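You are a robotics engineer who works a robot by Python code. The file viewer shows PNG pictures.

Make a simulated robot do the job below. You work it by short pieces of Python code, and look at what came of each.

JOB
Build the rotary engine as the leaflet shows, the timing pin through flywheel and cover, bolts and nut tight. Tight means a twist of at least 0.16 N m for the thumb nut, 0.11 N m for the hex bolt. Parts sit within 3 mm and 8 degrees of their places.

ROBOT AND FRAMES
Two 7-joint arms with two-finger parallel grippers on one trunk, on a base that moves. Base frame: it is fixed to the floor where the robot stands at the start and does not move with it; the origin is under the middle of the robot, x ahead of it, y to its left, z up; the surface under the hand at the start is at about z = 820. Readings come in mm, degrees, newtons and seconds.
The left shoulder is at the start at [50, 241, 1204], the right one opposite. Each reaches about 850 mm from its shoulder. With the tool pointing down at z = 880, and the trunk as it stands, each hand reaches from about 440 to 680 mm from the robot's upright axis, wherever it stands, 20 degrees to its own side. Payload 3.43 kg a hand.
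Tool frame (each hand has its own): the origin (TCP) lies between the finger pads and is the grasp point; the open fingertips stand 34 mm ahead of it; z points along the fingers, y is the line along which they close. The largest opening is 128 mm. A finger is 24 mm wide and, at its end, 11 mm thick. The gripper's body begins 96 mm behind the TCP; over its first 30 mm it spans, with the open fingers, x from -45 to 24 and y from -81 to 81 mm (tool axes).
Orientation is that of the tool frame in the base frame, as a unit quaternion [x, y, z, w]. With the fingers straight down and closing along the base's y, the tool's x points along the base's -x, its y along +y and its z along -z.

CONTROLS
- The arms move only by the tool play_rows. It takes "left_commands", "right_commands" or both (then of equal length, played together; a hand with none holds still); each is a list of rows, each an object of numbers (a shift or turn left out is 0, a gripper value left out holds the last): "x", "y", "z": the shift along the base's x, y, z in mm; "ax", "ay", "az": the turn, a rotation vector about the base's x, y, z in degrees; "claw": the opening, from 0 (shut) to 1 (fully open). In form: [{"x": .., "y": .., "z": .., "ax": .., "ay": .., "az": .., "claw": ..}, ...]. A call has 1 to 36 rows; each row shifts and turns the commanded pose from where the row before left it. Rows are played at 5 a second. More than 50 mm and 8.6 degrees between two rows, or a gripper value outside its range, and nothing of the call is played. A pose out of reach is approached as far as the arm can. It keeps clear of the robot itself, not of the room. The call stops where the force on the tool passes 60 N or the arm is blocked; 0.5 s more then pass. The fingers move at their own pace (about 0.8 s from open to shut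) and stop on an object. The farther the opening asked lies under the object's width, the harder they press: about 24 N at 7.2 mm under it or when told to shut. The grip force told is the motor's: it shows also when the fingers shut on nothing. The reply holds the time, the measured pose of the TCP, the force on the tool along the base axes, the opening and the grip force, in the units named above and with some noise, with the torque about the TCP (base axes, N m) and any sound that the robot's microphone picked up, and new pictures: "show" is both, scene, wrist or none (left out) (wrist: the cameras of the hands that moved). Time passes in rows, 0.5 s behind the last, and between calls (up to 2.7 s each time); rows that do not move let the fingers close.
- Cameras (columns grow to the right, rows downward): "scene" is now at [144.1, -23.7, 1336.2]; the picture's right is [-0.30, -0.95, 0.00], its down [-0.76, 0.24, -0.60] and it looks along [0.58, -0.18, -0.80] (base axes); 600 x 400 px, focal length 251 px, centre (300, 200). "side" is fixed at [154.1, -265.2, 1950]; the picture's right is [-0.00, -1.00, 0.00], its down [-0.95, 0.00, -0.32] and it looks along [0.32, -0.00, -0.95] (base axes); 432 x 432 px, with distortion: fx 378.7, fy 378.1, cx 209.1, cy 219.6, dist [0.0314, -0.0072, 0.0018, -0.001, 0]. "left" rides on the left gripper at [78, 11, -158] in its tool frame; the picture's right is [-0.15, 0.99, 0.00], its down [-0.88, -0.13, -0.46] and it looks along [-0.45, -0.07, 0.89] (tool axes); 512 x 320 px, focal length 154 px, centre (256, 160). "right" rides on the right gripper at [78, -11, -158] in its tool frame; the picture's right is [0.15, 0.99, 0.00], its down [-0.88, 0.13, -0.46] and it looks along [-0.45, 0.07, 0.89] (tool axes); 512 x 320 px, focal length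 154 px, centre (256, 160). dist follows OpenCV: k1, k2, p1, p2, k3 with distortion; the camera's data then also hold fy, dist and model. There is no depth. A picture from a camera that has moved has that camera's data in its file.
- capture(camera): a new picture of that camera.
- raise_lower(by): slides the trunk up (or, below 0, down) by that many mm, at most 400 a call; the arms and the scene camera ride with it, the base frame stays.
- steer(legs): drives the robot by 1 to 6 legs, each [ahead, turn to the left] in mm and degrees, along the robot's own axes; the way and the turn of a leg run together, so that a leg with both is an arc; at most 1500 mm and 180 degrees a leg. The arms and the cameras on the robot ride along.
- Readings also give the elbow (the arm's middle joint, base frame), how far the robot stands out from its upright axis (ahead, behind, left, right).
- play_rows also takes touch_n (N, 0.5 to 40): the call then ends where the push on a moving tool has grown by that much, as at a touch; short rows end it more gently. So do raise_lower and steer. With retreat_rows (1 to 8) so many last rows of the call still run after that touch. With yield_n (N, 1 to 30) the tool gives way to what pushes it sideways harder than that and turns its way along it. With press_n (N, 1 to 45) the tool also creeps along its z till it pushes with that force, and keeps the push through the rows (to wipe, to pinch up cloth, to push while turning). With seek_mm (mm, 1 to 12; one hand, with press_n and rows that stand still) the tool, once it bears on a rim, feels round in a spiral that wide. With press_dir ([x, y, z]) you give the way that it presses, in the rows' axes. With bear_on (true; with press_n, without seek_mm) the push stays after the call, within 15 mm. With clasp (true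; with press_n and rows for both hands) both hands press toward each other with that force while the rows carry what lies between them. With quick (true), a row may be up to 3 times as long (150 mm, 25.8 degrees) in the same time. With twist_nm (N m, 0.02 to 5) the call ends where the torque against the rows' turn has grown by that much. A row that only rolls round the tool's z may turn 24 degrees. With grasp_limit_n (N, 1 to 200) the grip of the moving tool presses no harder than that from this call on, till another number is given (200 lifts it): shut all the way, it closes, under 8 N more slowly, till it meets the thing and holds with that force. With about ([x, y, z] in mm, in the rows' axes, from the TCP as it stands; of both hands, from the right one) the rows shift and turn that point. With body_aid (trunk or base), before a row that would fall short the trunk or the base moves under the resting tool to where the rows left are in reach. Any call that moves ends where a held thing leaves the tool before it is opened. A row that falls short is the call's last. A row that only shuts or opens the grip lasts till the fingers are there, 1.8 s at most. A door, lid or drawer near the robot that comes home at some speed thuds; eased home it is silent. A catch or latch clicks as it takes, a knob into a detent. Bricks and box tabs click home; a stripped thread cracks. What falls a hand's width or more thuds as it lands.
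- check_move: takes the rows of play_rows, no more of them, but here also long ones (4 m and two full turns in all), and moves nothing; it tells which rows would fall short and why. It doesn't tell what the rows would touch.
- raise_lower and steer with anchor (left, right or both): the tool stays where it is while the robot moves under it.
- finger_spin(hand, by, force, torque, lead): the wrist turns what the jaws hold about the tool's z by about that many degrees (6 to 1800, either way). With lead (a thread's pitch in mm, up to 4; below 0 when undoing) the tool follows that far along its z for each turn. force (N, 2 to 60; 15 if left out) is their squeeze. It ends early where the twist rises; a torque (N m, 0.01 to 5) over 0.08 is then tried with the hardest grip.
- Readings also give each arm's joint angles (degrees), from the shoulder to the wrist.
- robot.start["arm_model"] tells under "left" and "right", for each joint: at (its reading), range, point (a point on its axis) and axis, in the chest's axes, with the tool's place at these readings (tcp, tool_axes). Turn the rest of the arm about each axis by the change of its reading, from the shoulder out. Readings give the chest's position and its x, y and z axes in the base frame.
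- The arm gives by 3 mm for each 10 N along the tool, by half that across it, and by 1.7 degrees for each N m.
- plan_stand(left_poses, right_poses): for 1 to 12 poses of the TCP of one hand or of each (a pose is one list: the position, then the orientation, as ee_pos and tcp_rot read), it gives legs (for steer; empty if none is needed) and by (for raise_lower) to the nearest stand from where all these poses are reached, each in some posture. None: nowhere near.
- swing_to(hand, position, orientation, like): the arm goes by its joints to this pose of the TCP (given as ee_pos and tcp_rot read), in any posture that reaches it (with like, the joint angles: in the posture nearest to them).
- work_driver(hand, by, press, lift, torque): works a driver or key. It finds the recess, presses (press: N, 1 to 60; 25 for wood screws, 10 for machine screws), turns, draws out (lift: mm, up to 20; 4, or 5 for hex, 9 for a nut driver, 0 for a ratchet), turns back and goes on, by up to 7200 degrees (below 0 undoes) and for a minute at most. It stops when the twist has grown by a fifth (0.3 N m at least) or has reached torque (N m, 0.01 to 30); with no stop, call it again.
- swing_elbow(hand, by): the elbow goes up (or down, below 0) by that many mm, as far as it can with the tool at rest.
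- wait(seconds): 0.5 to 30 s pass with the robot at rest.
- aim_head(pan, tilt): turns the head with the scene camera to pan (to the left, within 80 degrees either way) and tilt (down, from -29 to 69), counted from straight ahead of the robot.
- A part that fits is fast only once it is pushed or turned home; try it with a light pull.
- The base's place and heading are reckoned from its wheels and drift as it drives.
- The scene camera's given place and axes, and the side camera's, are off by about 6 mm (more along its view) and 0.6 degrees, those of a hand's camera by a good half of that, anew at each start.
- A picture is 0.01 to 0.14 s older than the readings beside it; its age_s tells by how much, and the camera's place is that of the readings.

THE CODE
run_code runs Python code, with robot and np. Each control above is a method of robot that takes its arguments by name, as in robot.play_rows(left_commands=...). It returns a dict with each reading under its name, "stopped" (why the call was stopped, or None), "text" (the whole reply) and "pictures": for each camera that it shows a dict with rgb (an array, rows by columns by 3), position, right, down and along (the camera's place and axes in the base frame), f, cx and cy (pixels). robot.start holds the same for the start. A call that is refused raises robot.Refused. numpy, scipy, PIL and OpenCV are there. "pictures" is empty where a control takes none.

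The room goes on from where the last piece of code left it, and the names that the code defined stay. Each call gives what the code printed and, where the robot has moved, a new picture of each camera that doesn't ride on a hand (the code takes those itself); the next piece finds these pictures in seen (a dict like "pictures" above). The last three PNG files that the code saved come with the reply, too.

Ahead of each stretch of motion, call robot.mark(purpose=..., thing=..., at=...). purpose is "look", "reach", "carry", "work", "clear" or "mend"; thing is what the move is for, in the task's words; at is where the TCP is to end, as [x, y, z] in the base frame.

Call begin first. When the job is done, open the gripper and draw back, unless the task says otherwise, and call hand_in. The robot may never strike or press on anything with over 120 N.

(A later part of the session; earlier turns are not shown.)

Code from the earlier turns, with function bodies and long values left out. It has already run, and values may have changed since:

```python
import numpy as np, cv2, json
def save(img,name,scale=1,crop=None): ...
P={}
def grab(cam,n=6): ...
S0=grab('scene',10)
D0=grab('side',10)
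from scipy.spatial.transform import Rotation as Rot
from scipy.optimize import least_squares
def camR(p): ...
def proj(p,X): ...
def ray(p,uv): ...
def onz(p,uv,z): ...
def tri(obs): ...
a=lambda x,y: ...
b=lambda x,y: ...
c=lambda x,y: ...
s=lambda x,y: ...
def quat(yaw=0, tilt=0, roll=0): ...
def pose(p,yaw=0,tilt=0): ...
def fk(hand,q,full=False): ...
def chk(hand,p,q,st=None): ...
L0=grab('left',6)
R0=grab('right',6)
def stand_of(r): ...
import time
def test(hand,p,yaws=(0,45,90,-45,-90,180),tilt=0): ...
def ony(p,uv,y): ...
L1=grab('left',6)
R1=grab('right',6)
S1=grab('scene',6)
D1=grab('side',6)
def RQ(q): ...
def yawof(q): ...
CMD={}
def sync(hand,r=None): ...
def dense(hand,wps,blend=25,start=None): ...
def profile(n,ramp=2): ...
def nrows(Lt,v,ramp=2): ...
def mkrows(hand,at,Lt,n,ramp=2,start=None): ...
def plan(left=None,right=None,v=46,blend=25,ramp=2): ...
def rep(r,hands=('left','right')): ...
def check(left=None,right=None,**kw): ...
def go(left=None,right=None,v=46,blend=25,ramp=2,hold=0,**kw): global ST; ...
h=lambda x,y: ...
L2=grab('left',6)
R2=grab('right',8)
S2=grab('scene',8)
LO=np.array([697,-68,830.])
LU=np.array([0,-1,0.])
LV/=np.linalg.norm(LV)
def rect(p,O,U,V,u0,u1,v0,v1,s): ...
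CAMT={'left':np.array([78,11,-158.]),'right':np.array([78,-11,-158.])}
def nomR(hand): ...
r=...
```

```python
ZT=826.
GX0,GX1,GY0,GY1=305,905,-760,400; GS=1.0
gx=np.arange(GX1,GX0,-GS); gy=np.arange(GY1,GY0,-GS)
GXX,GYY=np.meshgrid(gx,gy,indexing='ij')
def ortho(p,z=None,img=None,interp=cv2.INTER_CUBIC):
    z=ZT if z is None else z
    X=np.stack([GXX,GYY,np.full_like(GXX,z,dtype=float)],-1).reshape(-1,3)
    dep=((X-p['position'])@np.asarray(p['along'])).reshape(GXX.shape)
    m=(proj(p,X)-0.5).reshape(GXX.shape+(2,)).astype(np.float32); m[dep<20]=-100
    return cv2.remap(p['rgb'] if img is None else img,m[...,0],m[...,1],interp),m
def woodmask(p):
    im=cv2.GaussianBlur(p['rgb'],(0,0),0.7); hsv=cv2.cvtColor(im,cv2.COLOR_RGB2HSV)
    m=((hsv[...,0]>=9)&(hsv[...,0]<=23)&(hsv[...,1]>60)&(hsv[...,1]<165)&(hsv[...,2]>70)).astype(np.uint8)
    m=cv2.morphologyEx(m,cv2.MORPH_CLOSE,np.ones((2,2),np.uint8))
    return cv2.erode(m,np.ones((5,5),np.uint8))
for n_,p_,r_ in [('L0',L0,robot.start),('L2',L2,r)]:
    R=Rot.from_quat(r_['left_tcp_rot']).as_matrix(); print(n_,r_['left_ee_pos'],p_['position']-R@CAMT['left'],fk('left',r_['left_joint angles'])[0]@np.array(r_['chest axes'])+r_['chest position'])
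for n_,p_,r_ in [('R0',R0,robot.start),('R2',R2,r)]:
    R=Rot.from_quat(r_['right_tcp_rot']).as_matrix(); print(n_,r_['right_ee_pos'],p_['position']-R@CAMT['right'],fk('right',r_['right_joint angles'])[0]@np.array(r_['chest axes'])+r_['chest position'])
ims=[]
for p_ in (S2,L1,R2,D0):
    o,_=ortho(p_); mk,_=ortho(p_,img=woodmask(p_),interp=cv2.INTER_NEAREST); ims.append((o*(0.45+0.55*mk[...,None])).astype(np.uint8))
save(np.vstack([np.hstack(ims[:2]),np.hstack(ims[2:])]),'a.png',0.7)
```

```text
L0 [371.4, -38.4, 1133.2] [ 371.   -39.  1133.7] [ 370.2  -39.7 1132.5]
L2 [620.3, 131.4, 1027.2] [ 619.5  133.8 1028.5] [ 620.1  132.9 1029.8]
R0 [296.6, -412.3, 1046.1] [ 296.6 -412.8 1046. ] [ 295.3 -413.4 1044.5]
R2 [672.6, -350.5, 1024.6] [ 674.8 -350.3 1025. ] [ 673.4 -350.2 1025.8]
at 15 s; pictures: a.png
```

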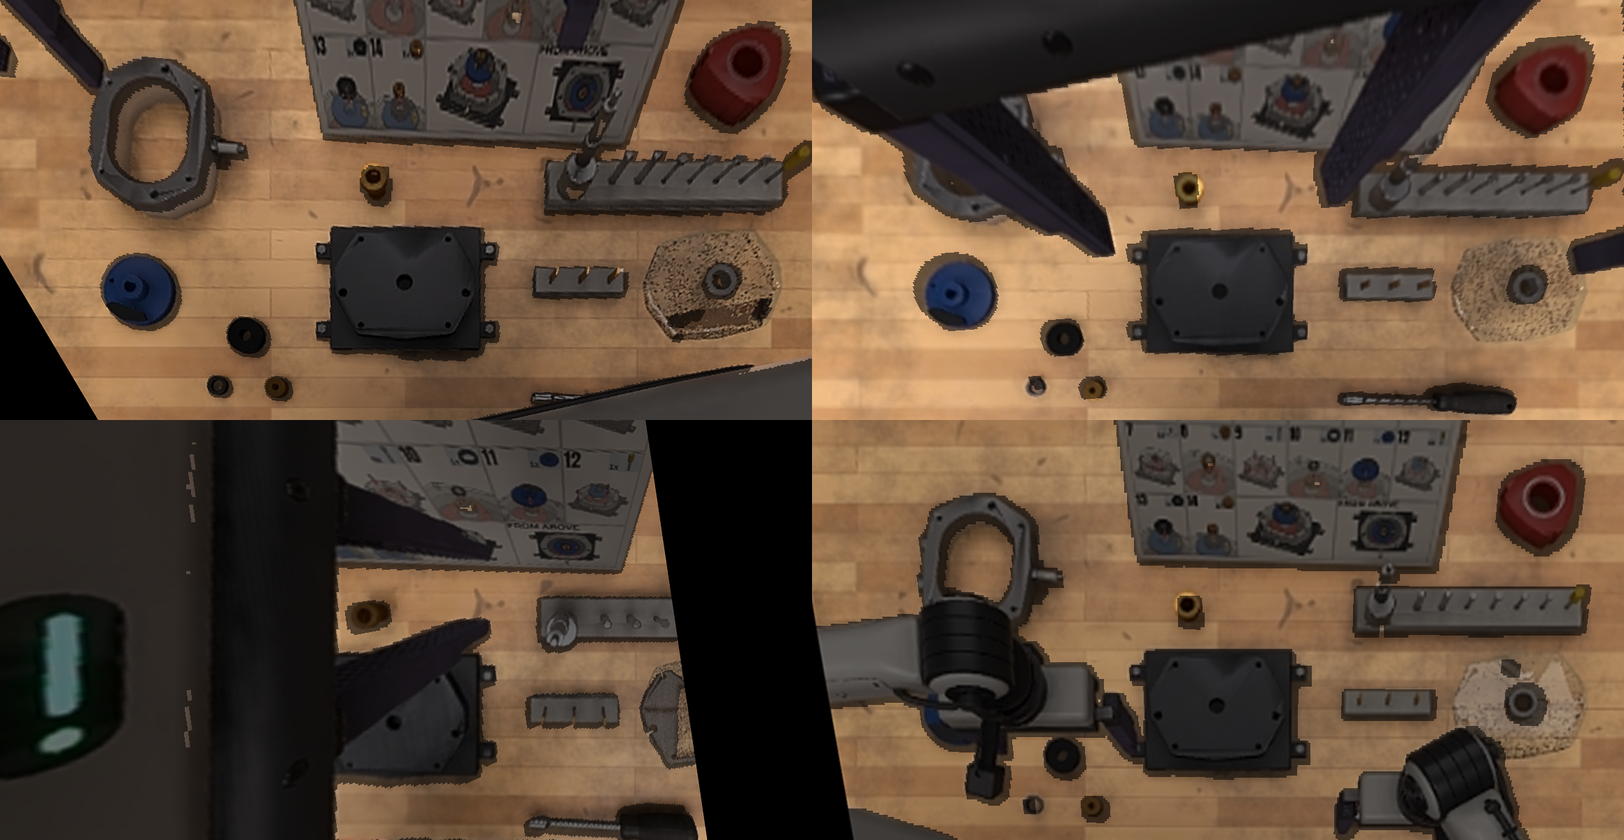

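```python
EXC=np.ones(GXX.shape,np.uint8)
EXC[(np.hypot((GXX-494)/100,(GYY+610)/118)<1)]=0          # clear cover
EXC[(np.hypot((GXX-690)/125,(GYY-170)/100)<1)]=0          # housing
EXC[(GXX>585)&(GXX<665)&(GYY<-365)&(GYY>-720)]=0
EXC[(GXX>690)&(GYY<-60)&(GYY>-495)]=0
def feat(p):
    L=np.log(p['rgb'].astype(np.float32).mean(2)+8)
    o,m=ortho(p,img=L); mk,_=ortho(p,img=woodmask(p),interp=cv2.INTER_NEAREST)
    H,W=L.shape
    mk=(mk*EXC*((m[...,0]>3)&(m[...,0]<W-4)&(m[...,1]>3)&(m[...,1]<H-4))).astype(np.float32)
    # local resolution (mm per px), worst direction
    J=np.stack([np.gradient(m[...,0],axis=0),np.gradient(m[...,0],axis=1),np.gradient(m[...,1],axis=0),np.gradient(m[...,1],axis=1)],-1)
    S=(J**2).sum(-1); Dt=np.abs(J[...,0]*J[...,3]-J[...,1]*J[...,2]); smin=np.sqrt(np.maximum((S-np.sqrt(np.maximum(S*S-4*Dt*Dt,0)))/2,1e-6))
    res=1/smin; mk*=res<6.5
    g=lambda a,s:cv2.GaussianBlur(a,(0,0),s)
    bp=g(o*mk,1.6)/(g(mk,1.6)+1e-4)-g(o*mk,7)/(g(mk,7)+1e-4)
    mk2=cv2.erode(mk,np.ones((5,5),np.uint8))
    return dict(I=(bp*mk).astype(np.float32),M=mk2,res=res,p=p)
def match(Fa,Fb,hw=26,step=30,sr=12):
    out=[]; A,B=Fa['I'],Fb['I']; Bx=np.gradient(B,axis=0); By=np.gradient(B,axis=1)
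    ii,jj=np.mgrid[-hw:hw+1,-hw:hw+1].astype(np.float32)
    for i in range(hw,A.shape[0]-hw,step):
        for j in range(hw,A.shape[1]-hw,step):
            sl=(slice(i-hw,i+hw+1),slice(j-hw,j+hw+1)); ma=Fa['M'][sl]
            if (ma*Fb['M'][sl]).mean()<0.5: continue
            a_=A[sl]; d=np.zeros(2)
            if sr:
                Bp=cv2.copyMakeBorder(B,sr,sr,sr,sr,cv2.BORDER_CONSTANT)[i-hw:i+hw+1+2*sr,j-hw:j+hw+1+2*sr]
                cc=cv2.matchTemplate(Bp,a_*ma,cv2.TM_CCORR_NORMED); k=np.unravel_index(cc.argmax(),cc.shape); d=np.array(k,float)-sr
            ok=True
            for it in range(8):
                mx=jj+np.float32(j+d[1]); my=ii+np.float32(i+d[0])
                b_,bx,by,mb=[cv2.remap(Z.astype(np.float32) if Z.dtype!=np.float32 else Z,mx,my,cv2.INTER_LINEAR) for Z in (B,Bx,By,Fb['M'])]
                w=(ma*mb)>0.9
                if w.mean()<0.4: ok=False; break
                Jm=np.stack([bx[w],by[w],a_[w],np.ones(w.sum())],1); Hm=Jm.T@Jm
                sol=np.linalg.solve(Hm+1e-6*np.eye(4),-Jm.T@b_[w]); d+=np.clip(sol[:2],-1,1)
                if np.abs(sol[:2]).max()<0.02: break
            if not ok: continue
            ncc=np.corrcoef(a_[w],b_[w])[0,1]
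            if ncc<0.72 or np.abs(d).max()>max(sr,4)+1: continue
            e=b_[w]+Jm@sol; Hi=Hm[:2,:2]/(e.var()*45)
            Cv=np.linalg.inv(Hi+1e-4*np.eye(2))+0.12**2*np.eye(2)
            ci,cj=ii[w].mean()+i,jj[w].mean()+j
            Xa=np.array([GX1-ci*GS,GY1-cj*GS,ZT]); Xb=Xa-np.array([d[0]*GS,d[1]*GS,0])
            out.append(np.r_[ncam(Fa['p'],Xa),ncam(Fb['p'],Xb),np.linalg.cholesky(np.linalg.inv(Cv)).T.ravel()])
    return np.array(out)
def ncam(p,X):
    q=camR(p)@(X-p['position']); return q[:2]/q[2]
def orthoR(p):
    U,_,Vt=np.linalg.svd(camR(p)); return U@Vt
def setpose(p,pos,R):
    q=dict(p); q['position']=np.array(pos); q['right'],q['down'],q['along']=R; return q
PIC={'S0':(S0,'scene',0),'D0':(D0,'side',0),'L0':(L0,'left',0),'R0':(R0,'right',0),'L1':(L1,'left',1),'R1':(R1,'right',1),'S2':(S2,'scene',1),'L2':(L2,'left',1),'R2':(R2,'right',1)}
def posed(name,x):
    p,cam,st=PIC[name]; R=orthoR(p); pos=np.array(p['position'],float)
    m=x['m'][cam]; pos=pos+R.T@m[:3]; R=cv2.Rodrigues(np.radians(m[3:]))[0].T@R
    e=x['e'].get(name,np.zeros(6)); pos=pos+e[:3]; R=R@cv2.Rodrigues(np.radians(e[3:]))[0].T
    if st==0:
        Z=cv2.Rodrigues(np.radians([0,0,x['s'][2]]))[0]; c0=np.array([125,-230,0]); pos=Z@(pos-c0)+c0+[x['s'][0],x['s'][1],0]; R=R@Z.T
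    return pos,R
CAMS=['scene','side','left','right']
XS=dict(m={c_:np.zeros(6) for c_ in CAMS},e={},s=np.zeros(3),z=ZT)
def cur(name): return setpose(PIC[name][0],*posed(name,XS))
def bp(pos,R,n,z):
    d=np.c_[n,np.ones(len(n))]@R; return (pos+d*((z-pos[2])/d[:,2])[:,None])[:,:2]
def BA(MT,se=1.2,sa=0.12,extra=None):
    names=list(PIC)
    def unp(v):
        return dict(m={c_:v[6*i:6*i+6] for i,c_ in enumerate(CAMS)},s=v[24:27],z=v[27],e={n:v[28+6*i:34+6*i] for i,n in enumerate(names)})
    v0=np.r_[np.concatenate([XS['m'][c_] for c_ in CAMS]),XS['s'],XS['z'],np.concatenate([XS['e'].get(n,np.zeros(6)) for n in names])]
    def f(v,det=False):
        x=unp(v); ps={n:posed(n,x) for n in names}; out=[]; raw=[]
        for (a_,b_),M in MT.items():
            if len(M)==0: continue
            d=bp(*ps[a_],M[:,0:2],x['z'])-bp(*ps[b_],M[:,2:4],x['z']); e=np.einsum('nij,nj->ni',M[:,4:].reshape(-1,2,2),d)*0.5
            s2=(e**2).sum(1,keepdims=True); raw.append(np.sqrt(s2[:,0])); out.append((e*np.sqrt(np.log1p(s2)/(s2+1e-12))).ravel())
        if det: return np.concatenate(raw)
        for c_ in CAMS:
            k=1 if c_ in('scene','side') else 0.55
            out.append(x['m'][c_]/(k*np.array([4,4,6,.45,.45,.45])))
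        out.append(x['s']/[5,5,0.7])
        for n in names: out.append(x['e'][n]/np.array([se]*3+[sa]*3))
        if extra: out.append(extra(x,ps))
        return np.concatenate(out)
    s_=least_squares(f,v0,method='lm'); XS.update(unp(s_.x)); rr=f(s_.x,True)
    print('n',len(rr),'median',np.median(rr).round(2),'z',round(XS['z'],2),'stand',XS['s'])
    for c_ in CAMS: print(c_,np.round(XS['m'][c_],2).tolist())
    for n in names: print(' ',n,np.round(XS['e'][n],2).tolist())
import itertools
t0=time.time()
for it,sr in enumerate((14,3)):
    F={n:feat(cur(n)) for n in PIC}
    MT={(a_,b_):match(F[a_],F[b_],sr=sr) for a_,b_ in itertools.combinations(PIC,2)}
    print({k:len(v) for k,v in MT.items()},time.time()-t0)
    BA(MT); ZT=XS['z']; print(time.time()-t0)
```

```text
{('S0', 'D0'): 202, ('S0', 'L0'): 176, ('S0', 'R0'): 141, ('S0', 'L1'): 162, ('S0', 'R1'): 110, ('S0', 'S2'): 263, ('S0', 'L2'): 136, ('S0', 'R2'): 66, ('D0', 'L0'): 125, ('D0', 'R0'): 95, ('D0', 'L1'): 170, ('D0', 'R1'): 87, ('D0', 'S2'): 230, ('D0', 'L2'): 134, ('D0', 'R2'): 66, ('L0', 'R0'): 132, ('L0', 'L1'): 185, ('L0', 'R1'): 109, ('L0', 'S2'): 151, ('L0', 'L2'): 102, ('L0', 'R2'): 55, ('R0', 'L1'): 160, ('R0', 'R1'): 109, ('R0', 'S2'): 134, ('R0', 'L2'): 70, ('R0', 'R2'): 55, ('L1', 'R1'): 126, ('L1', 'S2'): 186, ('L1', 'L2'): 148, ('L1', 'R2'): 68, ('R1', 'S2'): 127, ('R1', 'L2'): 70, ('R1', 'R2'): 52, ('S2', 'L2'): 165, ('S2', 'R2'): 77, ('L2', 'R2'): 44} 33.749425411224365
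n 4488 median 0.78 z 830.57 stand [ 2.8 -5.4  0.3]
scene [3.07, -1.13, 11.6, -0.24, 0.16, -0.1]
side [1.72, 0.37, 13.1, -0.1, -0.06, 0.25]
left [-3.49, 2.77, -1.75, -0.23, -0.14, -0.16]
right [3.37, 0.66, -1.24, -0.13, -0.01, -0.27]
  S0 [0.09, -1.36, -0.23, 0.0, 0.0, 0.0]
  D0 [0.14, -0.15, -0.51, 0.01, 0.01, -0.02]
  L0 [0.44, 1.03, -0.94, 0.01, 0.07, 0.01]
  R0 [-0.5, 0.17, -0.67, -0.03, -0.02, 0.02]
  L1 [-1.18, 1.92, 0.01, -0.01, -0.11, -0.07]
  R1 [0.15, 1.82, 0.08, -0.06, -0.01, 0.03]
  S2 [-0.05, 1.0, -0.08, -0.01, 0.02, -0.0]
  L2 [0.01, -4.35, 1.52, -0.03, -0.01, 0.08]
  R2 [0.91, -0.09, 0.83, 0.02, 0.06, 0.0]
41.094971656799316
{('S0', 'D0'): 213, ('S0', 'L0'): 183, ('S0', 'R0'): 147, ('S0', 'L1'): 225, ('S0', 'R1'): 118, ('S0', 'S2'): 261, ('S0', 'L2'): 176, ('S0', 'R2'): 64, ('D0', 'L0'): 125, ('D0', 'R0'): 95, ('D0', 'L1'): 167, ('D0', 'R1'): 82, ('D0', 'S2'): 228, ('D0', 'L2'): 132, ('D0', 'R2'): 65, ('L0', 'R0'): 136, ('L0', 'L1'): 194, ('L0', 'R1'): 110, ('L0', 'S2'): 163, ('L0', 'L2'): 108, ('L0', 'R2'): 56, ('R0', 'L1'): 165, ('R0', 'R1'): 108, ('R0', 'S2'): 129, ('R0', 'L2'): 75, ('R0', 'R2'): 53, ('L1', 'R1'): 135, ('L1', 'S2'): 226, ('L1', 'L2'): 149, ('L1', 'R2'): 67, ('R1', 'S2'): 129, ('R1', 'L2'): 78, ('R1', 'R2'): 51, ('S2', 'L2'): 178, ('S2', 'R2'): 73, ('L2', 'R2'): 46} 70.817800283432
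n 4710 median 0.69 z 830.21 stand [ 2.6 -5.4  0.3]
scene [3.03, -1.18, 11.5, -0.25, 0.16, -0.1]
side [1.95, 0.47, 12.52, -0.08, -0.07, 0.25]
left [-3.33, 2.64, -1.83, -0.25, -0.13, -0.17]
right [3.11, 0.55, -1.24, -0.13, -0.0, -0.28]
  S0 [0.11, -1.3, -0.22, 0.0, 0.0, 0.0]
  D0 [0.12, -0.18, -0.49, 0.01, 0.01, -0.02]
  L0 [0.45, 1.0, -0.96, 0.02, 0.07, 0.01]
  R0 [-0.53, 0.17, -0.78, -0.02, -0.04, 0.03]
  L1 [-1.21, 1.81, 0.07, -0.01, -0.11, -0.07]
  R1 [0.13, 1.77, 0.08, -0.06, -0.02, 0.02]
  S2 [-0.06, 0.94, -0.08, -0.01, 0.02, -0.0]
  L2 [0.05, -4.16, 1.47, -0.03, -0.01, 0.09]
  R2 [0.94, -0.04, 0.93, -0.01, 0.06, 0.01]
76.21777439117432
at 15 s; pictures: none, as the robot has not moved
```

```python
def nomcam(hand):
    sg=1 if hand=='left' else -1
    al=-CAMT[hand]/np.linalg.norm(CAMT[hand])
    R=nomR(hand); return CAMT[hand].copy(),R
# exact nominal axes: level picture looking at a point on the tool axis
def nomaxes(hand):
    c0=CAMT[hand]; Rn=nomR(hand); U,_,Vt=np.linalg.svd(Rn); Rn=U@Vt
    sg=1 if hand=='left' else -1
    rt=np.array([-0.1466*sg,0.9892,0]); rt/=np.linalg.norm(rt)
    hz=-np.array([0.9892,0.1466*sg,0]); hz/=np.linalg.norm(hz)
    el=np.arcsin(0.4569); al=hz*np.sin(el)+np.array([0,0,np.cos(el)])
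    return np.array([rt,np.cross(al,rt),al])
NOM={h_:nomaxes(h_) for h_ in('left','right')}
print(np.round(NOM['left'],4).tolist(),np.round(NOM['right'],4).tolist())
def mount(hand,m=None):
    m=XS['m'][hand] if m is None else m; R=NOM[hand]
    return CAMT[hand]+R.T@m[:3], cv2.Rodrigues(np.radians(m[3:]))[0].T@R
def toolcam(p,hand): return setpose(p,*mount(hand))
def zoom(p,crop,s,curves=(),pts=(),name=None,gain=1.0,gamma=1.0):
    x0,y0,x1,y1=[int(v) for v in crop]; a_=p['rgb']; pad=200; a_=cv2.copyMakeBorder(a_,pad,pad,pad,pad,cv2.BORDER_CONSTANT)[y0+pad:y1+pad,x0+pad:x1+pad]
    im=cv2.resize(a_,None,fx=s,fy=s,interpolation=cv2.INTER_CUBIC)
    if gain!=1 or gamma!=1: im=(255*((im/255.*gain).clip(0,1)**gamma)).astype(np.uint8)
    cols=[(0,255,0),(0,255,255),(255,255,0),(255,0,255),(255,120,0)]
    for k,C_ in enumerate(curves):
        u=((proj(p,C_)-[x0,y0])*s-0.5); cv2.polylines(im,[np.round(u*16).astype(np.int32)],False,cols[k%5] if len(curves)<=5 else cols[0],1,cv2.LINE_AA,4)
    for X in pts:
        u=np.round((proj(p,X)[0]-[x0,y0])*s-0.5).astype(int); cv2.drawMarker(im,(int(u[0]),int(u[1])),(255,0,0),cv2.MARKER_CROSS,9,1)
    if name: save(im,name)
    return im
def fing(w):
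    out=[]
    for sg in(1,-1):
        y=sg*w/2; out.append(np.array([[12,y,-30],[12,y,34],[-12,y,34],[-12,y,-30]])); out.append(np.array([[12,y,34],[12,y+sg*11,34],[12,y+sg*11,10]]))
    return out
a1=zoom(toolcam(R1,'right'),(165,120,345,200),8,fing(128),gamma=0.7); a2=zoom(toolcam(R2,'right'),(165,120,345,200),8,fing(45),gamma=0.7)
save(np.vstack([a1,a2]),'a.png')
a1=zoom(toolcam(L1,'left'),(165,120,345,200),8,fing(128),gamma=0.7); a2=zoom(toolcam(L2,'left'),(165,120,345,200),8,fing(76.6),gamma=0.7)
save(np.vstack([a1,a2]),'b.png')
print(mount('right'),mount('left'))
```

```text
[[-0.1466, 0.9892, 0.0], [-0.8799, -0.1304, -0.4569], [-0.452, -0.067, 0.8895]] [[0.1466, 0.9892, 0.0], [-0.8799, 0.1304, -0.4569], [-0.452, 0.067, 0.8895]]
(array([  78.5,   -7.9, -159.4]), array([[ 0.2,  1. ,  0. ],
       [-0.9,  0.1, -0.5],
       [-0.5,  0.1,  0.9]])) (array([  77. ,    7.5, -160.8]), array([[-0.1,  1. ,  0. ],
       [-0.9, -0.1, -0.5],
       [-0.5, -0.1,  0.9]]))
at 15 s; pictures: a.png, b.png
```

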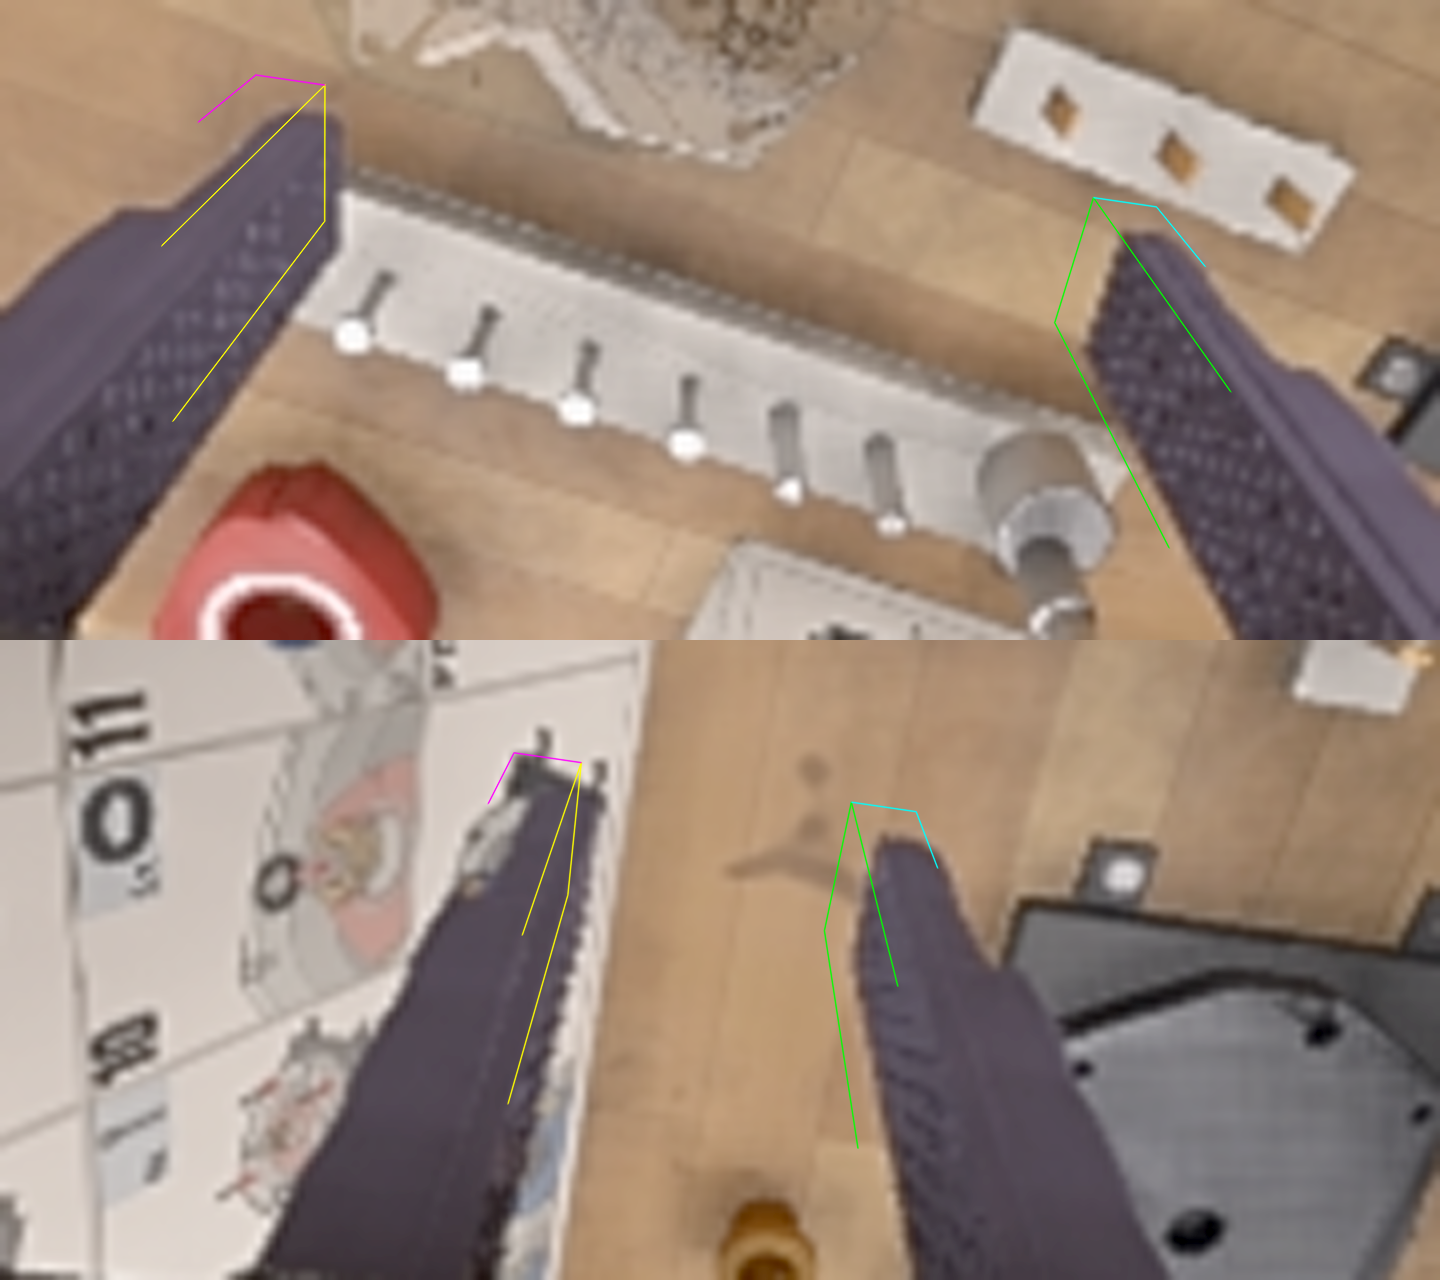

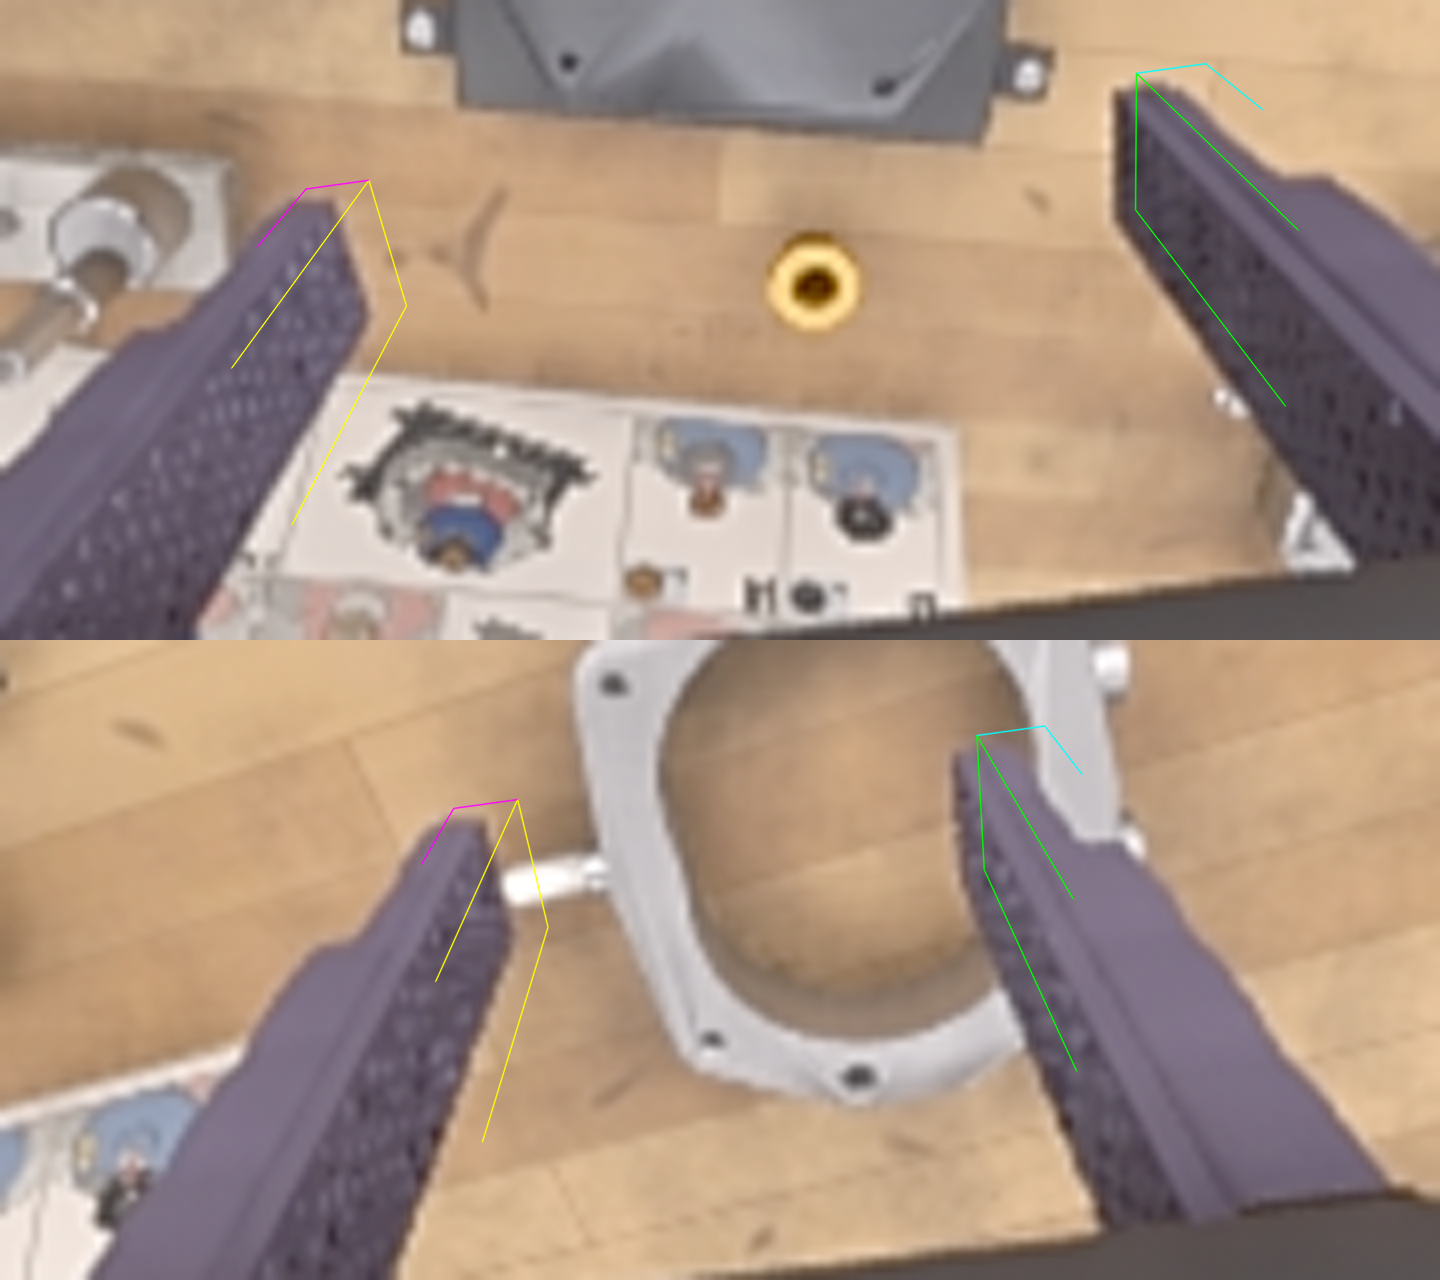

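```python
from scipy.sparse import lil_matrix
HREF={n:cur(n)['position'][2]-ZT for n in PIC}
def BA(MT,se=1.2,sa=0.12,extra=None,quiet=False):
    names=list(PIC)
    def unp(v):
        return dict(m={c_:v[6*i:6*i+6] for i,c_ in enumerate(CAMS)},s=v[24:27],z=v[27],e={n:v[28+6*i:34+6*i] for i,n in enumerate(names)})
    v0=np.r_[np.concatenate([XS['m'][c_] for c_ in CAMS]),XS['s'],XS['z'],np.concatenate([XS['e'].get(n,np.zeros(6)) for n in names])]
    x0=unp(v0); ps0={n:posed(n,x0) for n in names}
    # residuals are taken in the first picture's image plane, with fixed weights
    Wt={}
    def tr(pa,pb,M,z):
        X=np.c_[bp(*pb,M[:,2:4],z),np.full(len(M),z)]; q=(X-pa[0])@pa[1].T; return q[:,:2]/q[:,2:]-M[:,:2]
    for k,M in MT.items():
        if len(M)==0: continue
        pa=ps0[k[0]]; b0=bp(*pa,M[:,:2],x0['z']); J=np.stack([(bp(*pa,M[:,:2]+d,x0['z'])-b0)/1e-4 for d in([1e-4,0],[0,1e-4])],-1)
        Wt[k]=M[:,4:].reshape(-1,2,2)@J
    def f(v,det=False):
        x=unp(v); ps={n:posed(n,x) for n in names}; out=[]; raw=[]
        for k,W in Wt.items():
            e=np.einsum('nij,nj->ni',W,tr(ps[k[0]],ps[k[1]],MT[k],x['z']))*0.5
            s2=(e**2).sum(1,keepdims=True); raw.append(np.sqrt(s2[:,0])); out.append(0.6*(e*np.sqrt(np.log1p(s2)/(s2+1e-12))).ravel())
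        if det: return np.concatenate(raw)
        for c_ in CAMS:
            k=1 if c_ in('scene','side') else 0.55
            out.append(x['m'][c_]/(k*np.array([4,4,6,.45,.45,.45])))
        out.append(x['s']/[5,5,0.7])
        for n in names: out.append(x['e'][n]/np.array([se]*3+[sa]*3))
        if extra: out.append(extra(x,ps))
        return np.concatenate(out)
    s_=least_squares(f,v0,method='lm'); XS.update(unp(s_.x)); rr=f(s_.x,True)
    print('n',len(rr),'median',np.median(rr).round(2),'z',round(XS['z'],2),'stand',XS['s'])
    for c_ in CAMS: print(c_,np.round(XS['m'][c_],2).tolist())
    if not quiet:
        for n in names: print(' ',n,np.round(XS['e'][n],2).tolist())
BA(MT)
print(mount('right')[0],mount('left')[0])
a1=zoom(toolcam(R1,'right'),(165,120,345,200),8,fing(128),gamma=0.7); a2=zoom(toolcam(R2,'right'),(165,120,345,200),8,fing(45),gamma=0.7)
save(np.vstack([a1,a2]),'a.png')
a1=zoom(toolcam(L1,'left'),(165,120,345,200),8,fing(128),gamma=0.7); a2=zoom(toolcam(L2,'left'),(165,120,345,200),8,fing(76.6),gamma=0.7)
save(np.vstack([a1,a2]),'b.png')
```

```text
n 4710 median 0.69 z 822.24 stand [-0.5 -4.1  0.3]
scene [1.2, 1.61, 7.79, -0.25, 0.16, -0.1]
side [2.37, -0.2, 0.06, -0.08, -0.07, 0.24]
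left [1.01, 1.15, -2.59, -0.25, -0.13, -0.18]
right [0.12, -2.28, -1.55, -0.13, -0.0, -0.29]
  S0 [0.15, -0.53, -0.27, 0.0, 0.0, 0.01]
  D0 [0.02, -0.21, 0.0, 0.01, 0.01, -0.01]
  L0 [0.45, 0.36, -0.37, 0.01, 0.07, 0.01]
  R0 [-0.64, 0.15, -0.77, -0.02, -0.03, 0.04]
  L1 [-1.02, -0.17, 0.67, -0.01, -0.11, -0.08]
  R1 [-0.08, 0.36, 0.06, -0.05, -0.01, 0.02]
  S2 [-0.2, 0.37, -0.07, -0.01, 0.02, -0.01]
  L2 [0.75, -0.27, 0.17, -0.03, -0.01, 0.09]
  R2 [0.59, -0.05, 0.58, -0.0, 0.05, 0.0]
[  80.7  -11.3 -158.3] [  78.    12.  -160.8]
at 15 s; pictures: a.png, b.png
```

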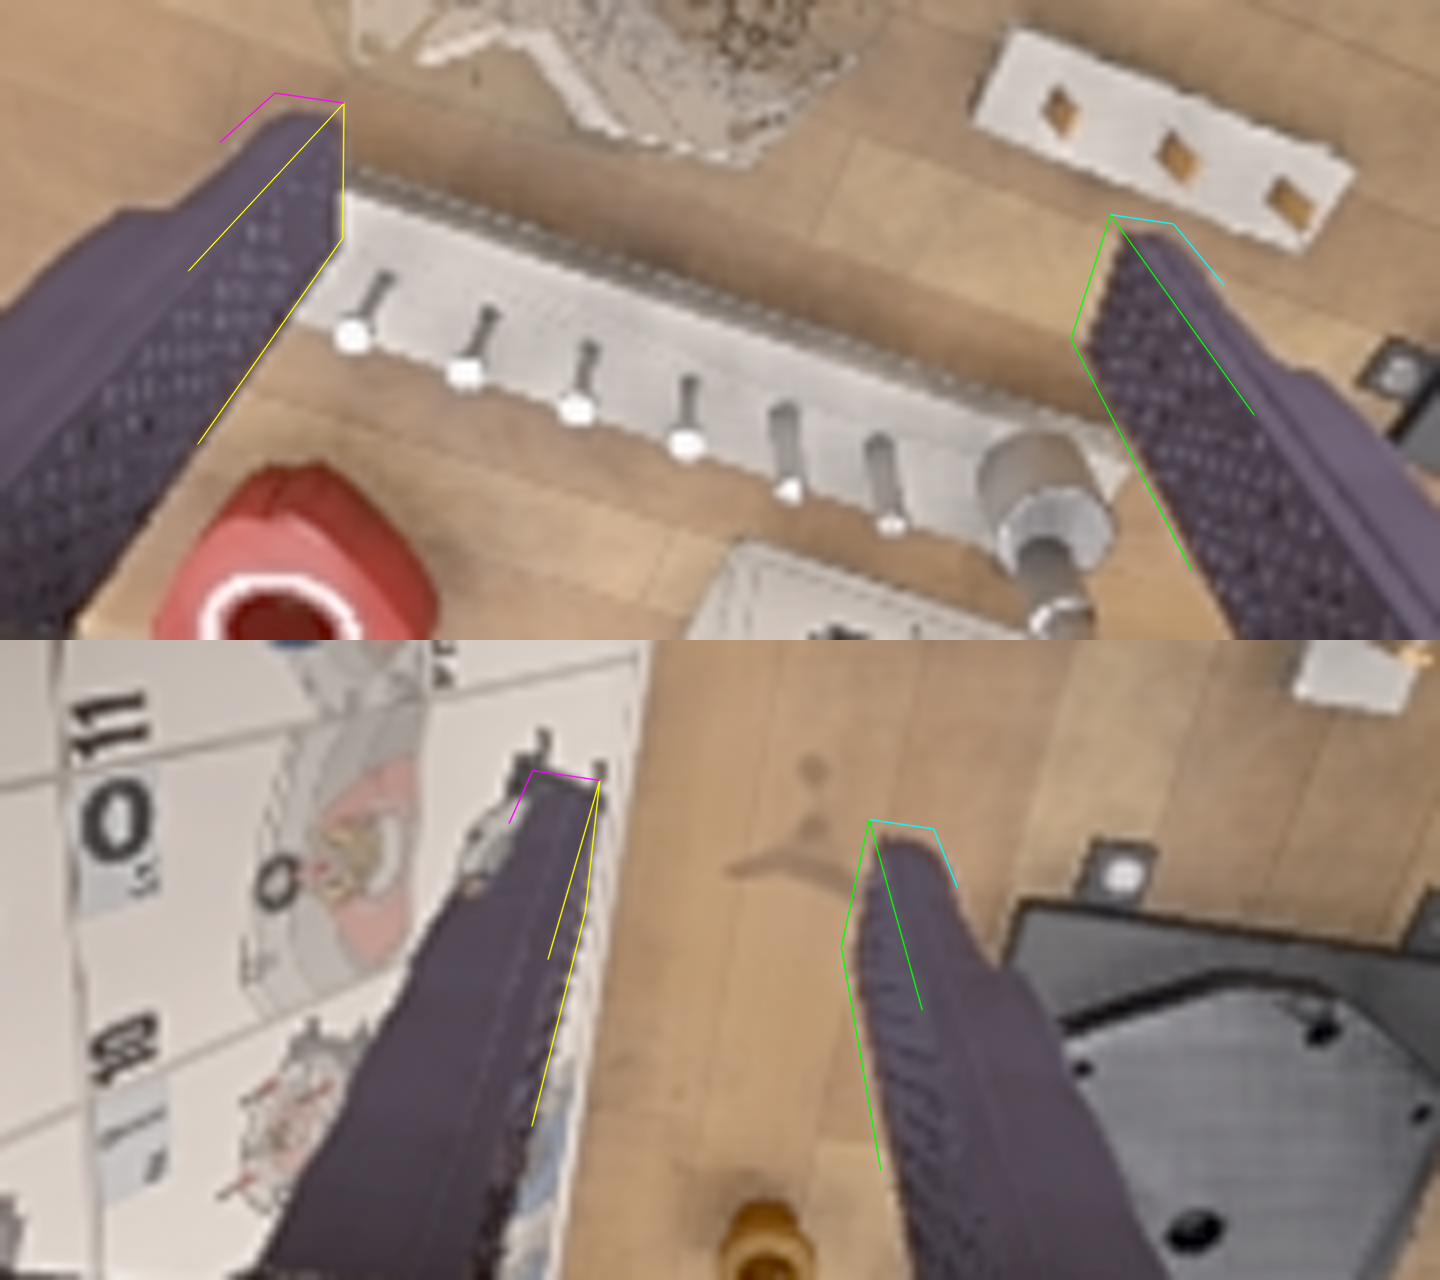

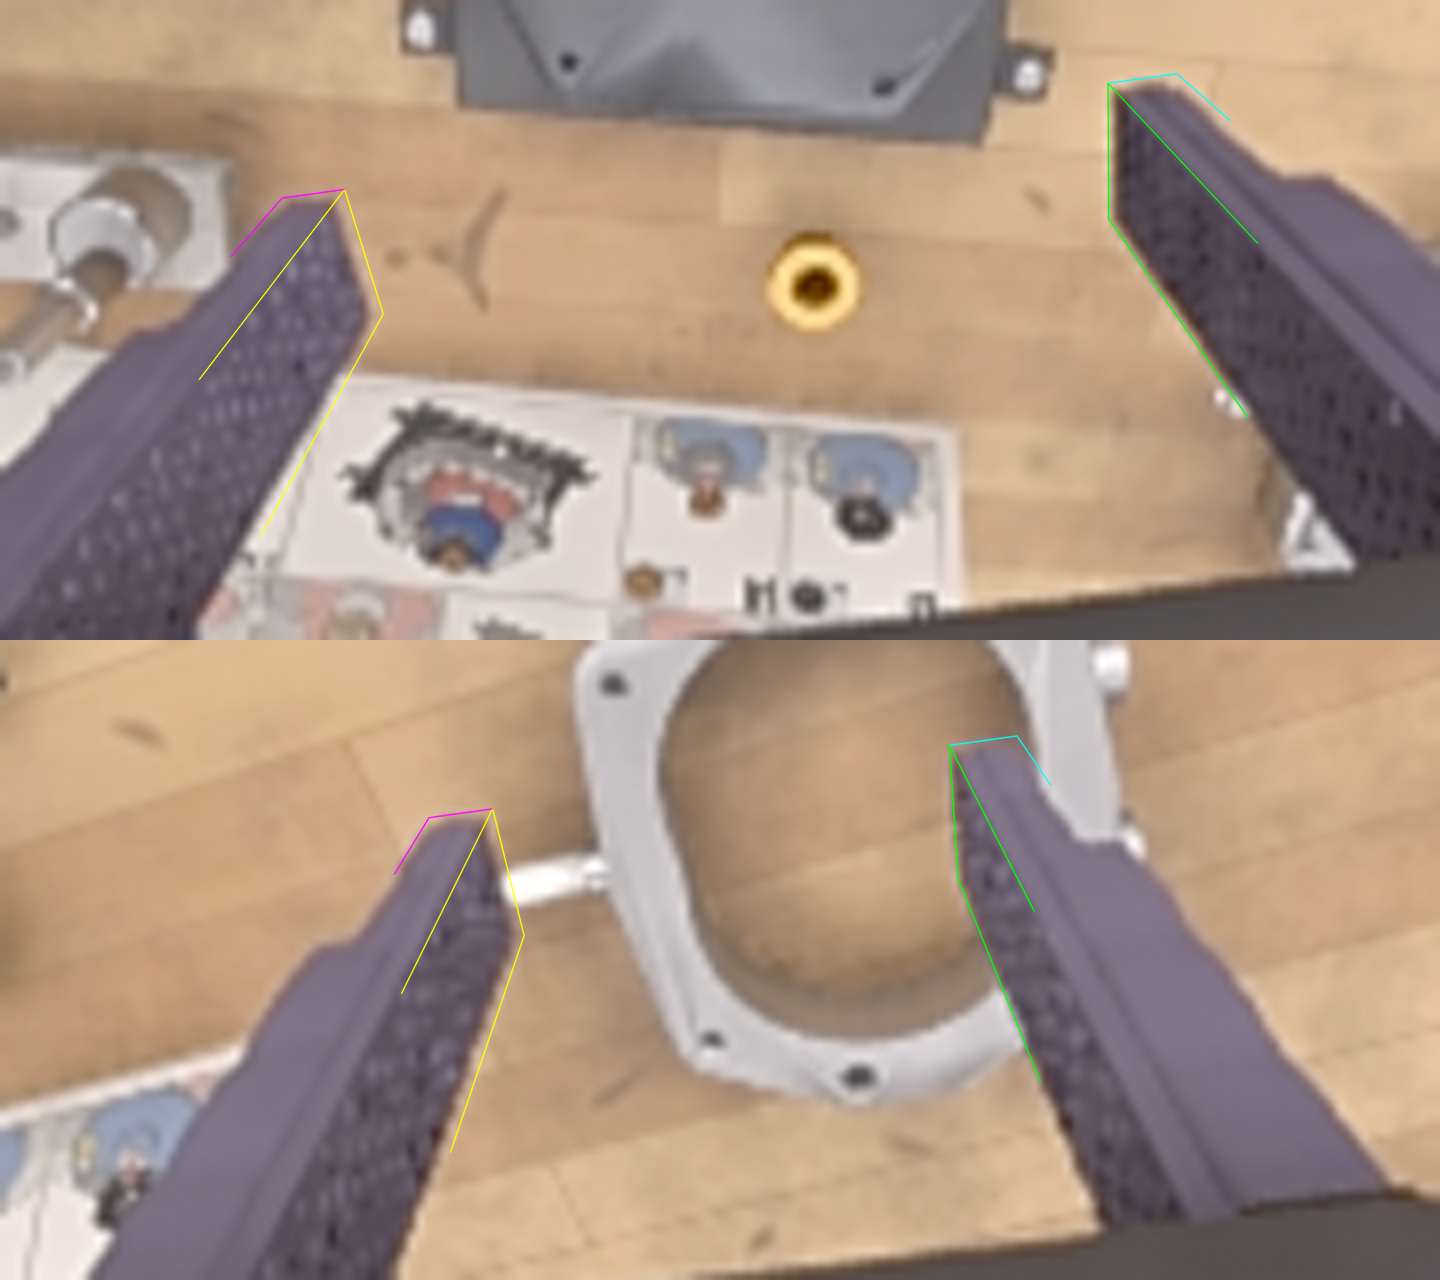

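```python
FO=[('right',128,-1,1,(337,117)),('right',128,-1,-1,(341,250)),('right',128,1,1,(1122,234)),('right',128,1,-1,(1086,354)),('right',45,1,1,(880,198)),('right',45,1,-1,(855,318)),('right',45,-1,1,(597,155)),
('left',128,-1,1,(335,201)),('left',128,-1,-1,(369,320)),('left',128,1,1,(1115,92)),('left',128,1,-1,(1116,222)),('left',76.6,-1,1,(485,179)),('left',76.6,-1,-1,(513,298)),('left',76.6,1,1,(953,116)),('left',76.6,1,-1,(958,245))]
def fres(x,a_,dl):
    out=[]
    for hd,w,sy,sx,uv in FO:
        pos,R=mount(hd,x['m'][hd]); q=R@(np.array([sx*a_,sy*(w/2+dl),34])-pos)
        out+= [256+153.6*q[0]/q[2]-(165+uv[0]/8),160+153.6*q[1]/q[2]-(120+uv[1]/8)]
    return np.array(out)
def extra(x,ps):
    r0=fres(x,11.5,0.5); J=np.stack([fres(x,12.5,0.5)-r0,fres(x,11.5,1.5)-r0],1); sol=np.linalg.lstsq(J,-r0,rcond=None)[0]
    extra.sol=sol+[11.5,0.5]; return (r0+J@sol)/0.4
BA(MT,se=0.8,sa=0.08,extra=extra); print(extra.sol,np.round(extra(XS,None)*0.4,1)); print(np.round(mount('right')[0],2).tolist(),np.round(mount('left')[0],2).tolist())
ZT=XS['z']
F={n:feat(cur(n)) for n in PIC}
def buildmap(F):
    num=0; den=0
    for n,f_ in F.items():
        w=cv2.GaussianBlur(f_['M'],(0,0),2)*f_['M']/np.clip(f_['res'],1.8,10)**3; w=np.nan_to_num(w); num=num+w*f_['I']; den=den+w
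    return dict(I=(num/(den+1e-6)).astype(np.float32),M=(den>0.004).astype(np.float32),p=dict(position=np.array([600,-180,2000.]),right=np.array([0,-1,0.]),down=np.array([-1,0,0.]),along=np.array([0,0,-1.])))
MAP=buildmap(F)
save((128+MAP['I']*1200).clip(0,255),'a.png')
```

```text
n 4710 median 0.7 z 818.25 stand [-0.8 -4.   0.3]
scene [1.38, 3.81, 9.07, -0.26, 0.16, -0.12]
side [2.91, 0.64, -0.05, -0.09, -0.08, 0.24]
left [1.55, -0.29, -0.72, -0.26, -0.13, -0.2]
right [-0.72, -4.71, 0.47, -0.12, -0.0, -0.32]
  S0 [0.08, -0.31, -0.22, 0.0, -0.01, 0.0]
  D0 [-0.02, -0.12, -0.01, 0.0, 0.0, -0.01]
  L0 [0.19, 0.15, -0.47, 0.02, 0.08, -0.0]
  R0 [-0.27, 0.18, -0.54, -0.01, -0.03, 0.02]
  L1 [-0.99, -0.74, 0.59, -0.01, -0.09, -0.08]
  R1 [0.42, 0.16, 0.24, -0.04, -0.02, 0.01]
  S2 [-0.17, 0.23, -0.0, -0.01, 0.01, -0.0]
  L2 [0.76, 0.21, -0.28, -0.02, -0.0, 0.08]
  R2 [0.0, 0.24, 0.69, 0.01, 0.06, -0.01]
[11.4  0.9] [ 0.3  0.2 -0.3 -0.3  0.2 -0.2 -0.2 -0.4  0.  -0.1 -0.3  0.1  0.1  0.1 -0.2 -0.1  0.3 -0.  -0.1  0.1 -0.2  0.1 -0.3  0.1  0.1  0.4  0.1 -0.1  0.5 -0.3]
[81.82, -12.29, -155.43] [78.36, 12.62, -158.51]
at 15 s; pictures: a.png
```

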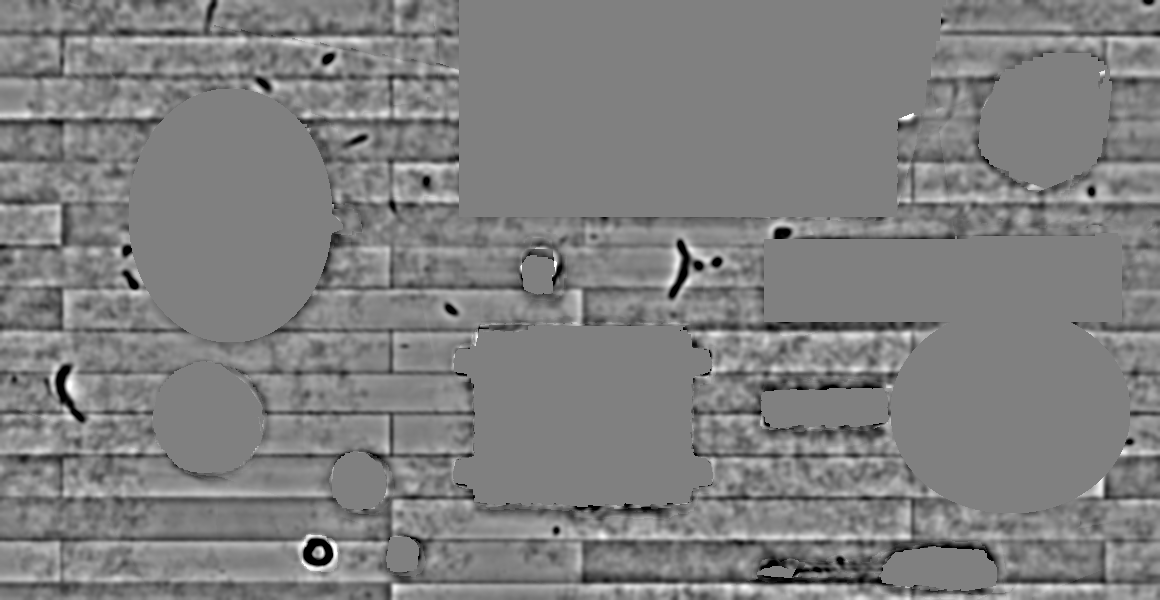

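```python
V={n:cur(n) for n in PIC}
def circ(c_,r_,n=48,a0=0,a1=360):
    t=np.radians(np.linspace(a0,a1,n+1)); return np.array(c_,float)+np.stack([r_*np.cos(t),r_*np.sin(t),0*t],1)
def topview(p,c_,hw,s=6,z=None,hw2=None):
    z=c_[2] if z is None else z; hw2=hw2 or hw
    return rect(p,np.array([c_[0],c_[1],z]),np.array([0,-1.,0]),np.array([1.,0,0]),-hw2,hw2,-hw,hw,s)
def blob(p,X,r_,sign=-1,it=3):
    X=np.array(X,float); s=4
    for k in range(it):
        im=topview(p,X,r_*1.9,s).astype(np.float32).mean(2); n=im.shape[0]
        xs=X[0]+r_*1.9-np.arange(im.shape[0])/s; ys=X[1]+r_*1.9-np.arange(im.shape[1])/s; XX,YY=np.meshgrid(xs,ys,indexing='ij'); d=np.hypot(XX-X[0],YY-X[1])
        bg=np.median(im[(d>r_*1.4)&(d<r_*1.9)]); w=sign*(im-bg); pk=np.percentile(w[d<r_*1.3],95); w=np.clip(w/pk-0.35,0,0.3)*(d<r_*1.5)
        X[0],X[1]=(w*XX).sum()/w.sum(),(w*YY).sum()/w.sum()
    return proj(p,X)[0]
holes={'C':(489,-181,8),'FL':(547,-123,3.5),'FR':(546,-239,3.5),'NL':(432,-123,3.5),'NR':(431,-239,3.5),'DL':(475,-98,4.5),'DR':(475,-264,4.5)}
save(np.vstack([np.hstack([topview(V[n],(489,-181,846),95,2.5,hw2=125) for n in row]) for row in (('S2','L1'),('L2','R1'))])*1.0,'a.png')
def cyl(p,c_,r_,z0,z1):
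    d=np.array(c_[:2])-p['position'][:2]; D=np.linalg.norm(d); d/=D; n=np.array([-d[1],d[0]]); out=[]
    k=min(r_/D,0.99)
    for sg in(1,-1):
        q=np.array(c_[:2])+r_*(sg*n*np.sqrt(1-k*k)-d*k); out.append(np.array([[*q,z0],[*q,z1]]))
    return out+[circ([*c_[:2],z1],r_)]
def crop_at(p,X,hw,hh=None):
    u=proj(p,X)[0]; hh=hh or hw; return (int(u[0])-hw,int(u[1])-hh,int(u[0])+hw,int(u[1])+hh)
z14=lambda x,y:(340+x/14,145+y/14); z12=lambda x,y:(255+x/12,30+y/12); z10=lambda x,y:(x/10,160+y/10); z8=lambda x,y:(165+x/8,120+y/8)
print('tip',tri([(V['S2'],z14(487,250)),(V['R2'],z12(508,932)),(V['L2'],z10(80,590))]))
print('shoulder',tri([(V['S2'],z14(465,312)),(V['R2'],z12(480,915)),(V['L2'],z10(180,535))]))
print('step',tri([(V['S2'],z14(405,500)),(V['R2'],z12(412,875)),(V['L2'],z10(400,395)),(V['R1'],z8(1060,625))]))
print('lobe',tri([(V['S2'],z14(372,680)),(V['R2'],z12(432,852)),(V['L2'],z10(540,280)),(V['R1'],z8(1054,535)),(V['L1'],z8(103,238))]))
print('dowel1',tri([(V['S2'],z14(697,572)),(V['R2'],z12(478,430)),(V['R1'],z8(891,523))]))
print('dowel2',tri([(V['S2'],z14(902,562)),(V['R2'],z12(548,118)),(V['R1'],z8(790,488))]))
print('dowel1 foot',tri([(V['S2'],z14(627,730)),(V['R2'],z12(420,455)),(V['R1'],z8(879,448))]))
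print('dowel2 foot',tri([(V['S2'],z14(822,715)),(V['R2'],z12(473,188)),(V['R1'],z8(785,415))]))
```

```text
tip (array([ 627.2, -408.6,  964.4]), [[0.0, 0.0], [0.1, 0.0], [0.1, 0.0]])
shoulder (array([ 627.5, -408.6,  950.2]), [[-0.1, 0.4], [-0.1, -0.0], [-0.3, 0.3]])
step (array([ 626.7, -409.3,  909.2]), [[0.2, 0.2], [0.6, -0.6], [0.9, 0.9], [0.7, -0.4]])
lobe (array([ 617.2, -409. ,  875.1]), [[0.2, 0.2], [0.3, 0.1], [0.1, 0.4], [0.2, -0.6], [0.1, 0.5]])
dowel1 (array([ 627.8, -464. ,  885. ]), [[0.1, 0.1], [-0.2, -0.2], [0.2, 0.0]])
dowel2 (array([ 627.6, -498.9,  884.3]), [[0.0, 0.0], [-0.1, -0.1], [0.1, 0.0]])
dowel1 foot (array([ 627.2, -463.8,  842.7]), [[0.1, 0.1], [-0.1, -0.0], [0.0, 0.1]])
dowel2 foot (array([ 627.7, -498.9,  842. ]), [[-0.0, 0.2], [0.1, -0.3], [0.0, 0.2]])
at 15 s; pictures: a.png
```

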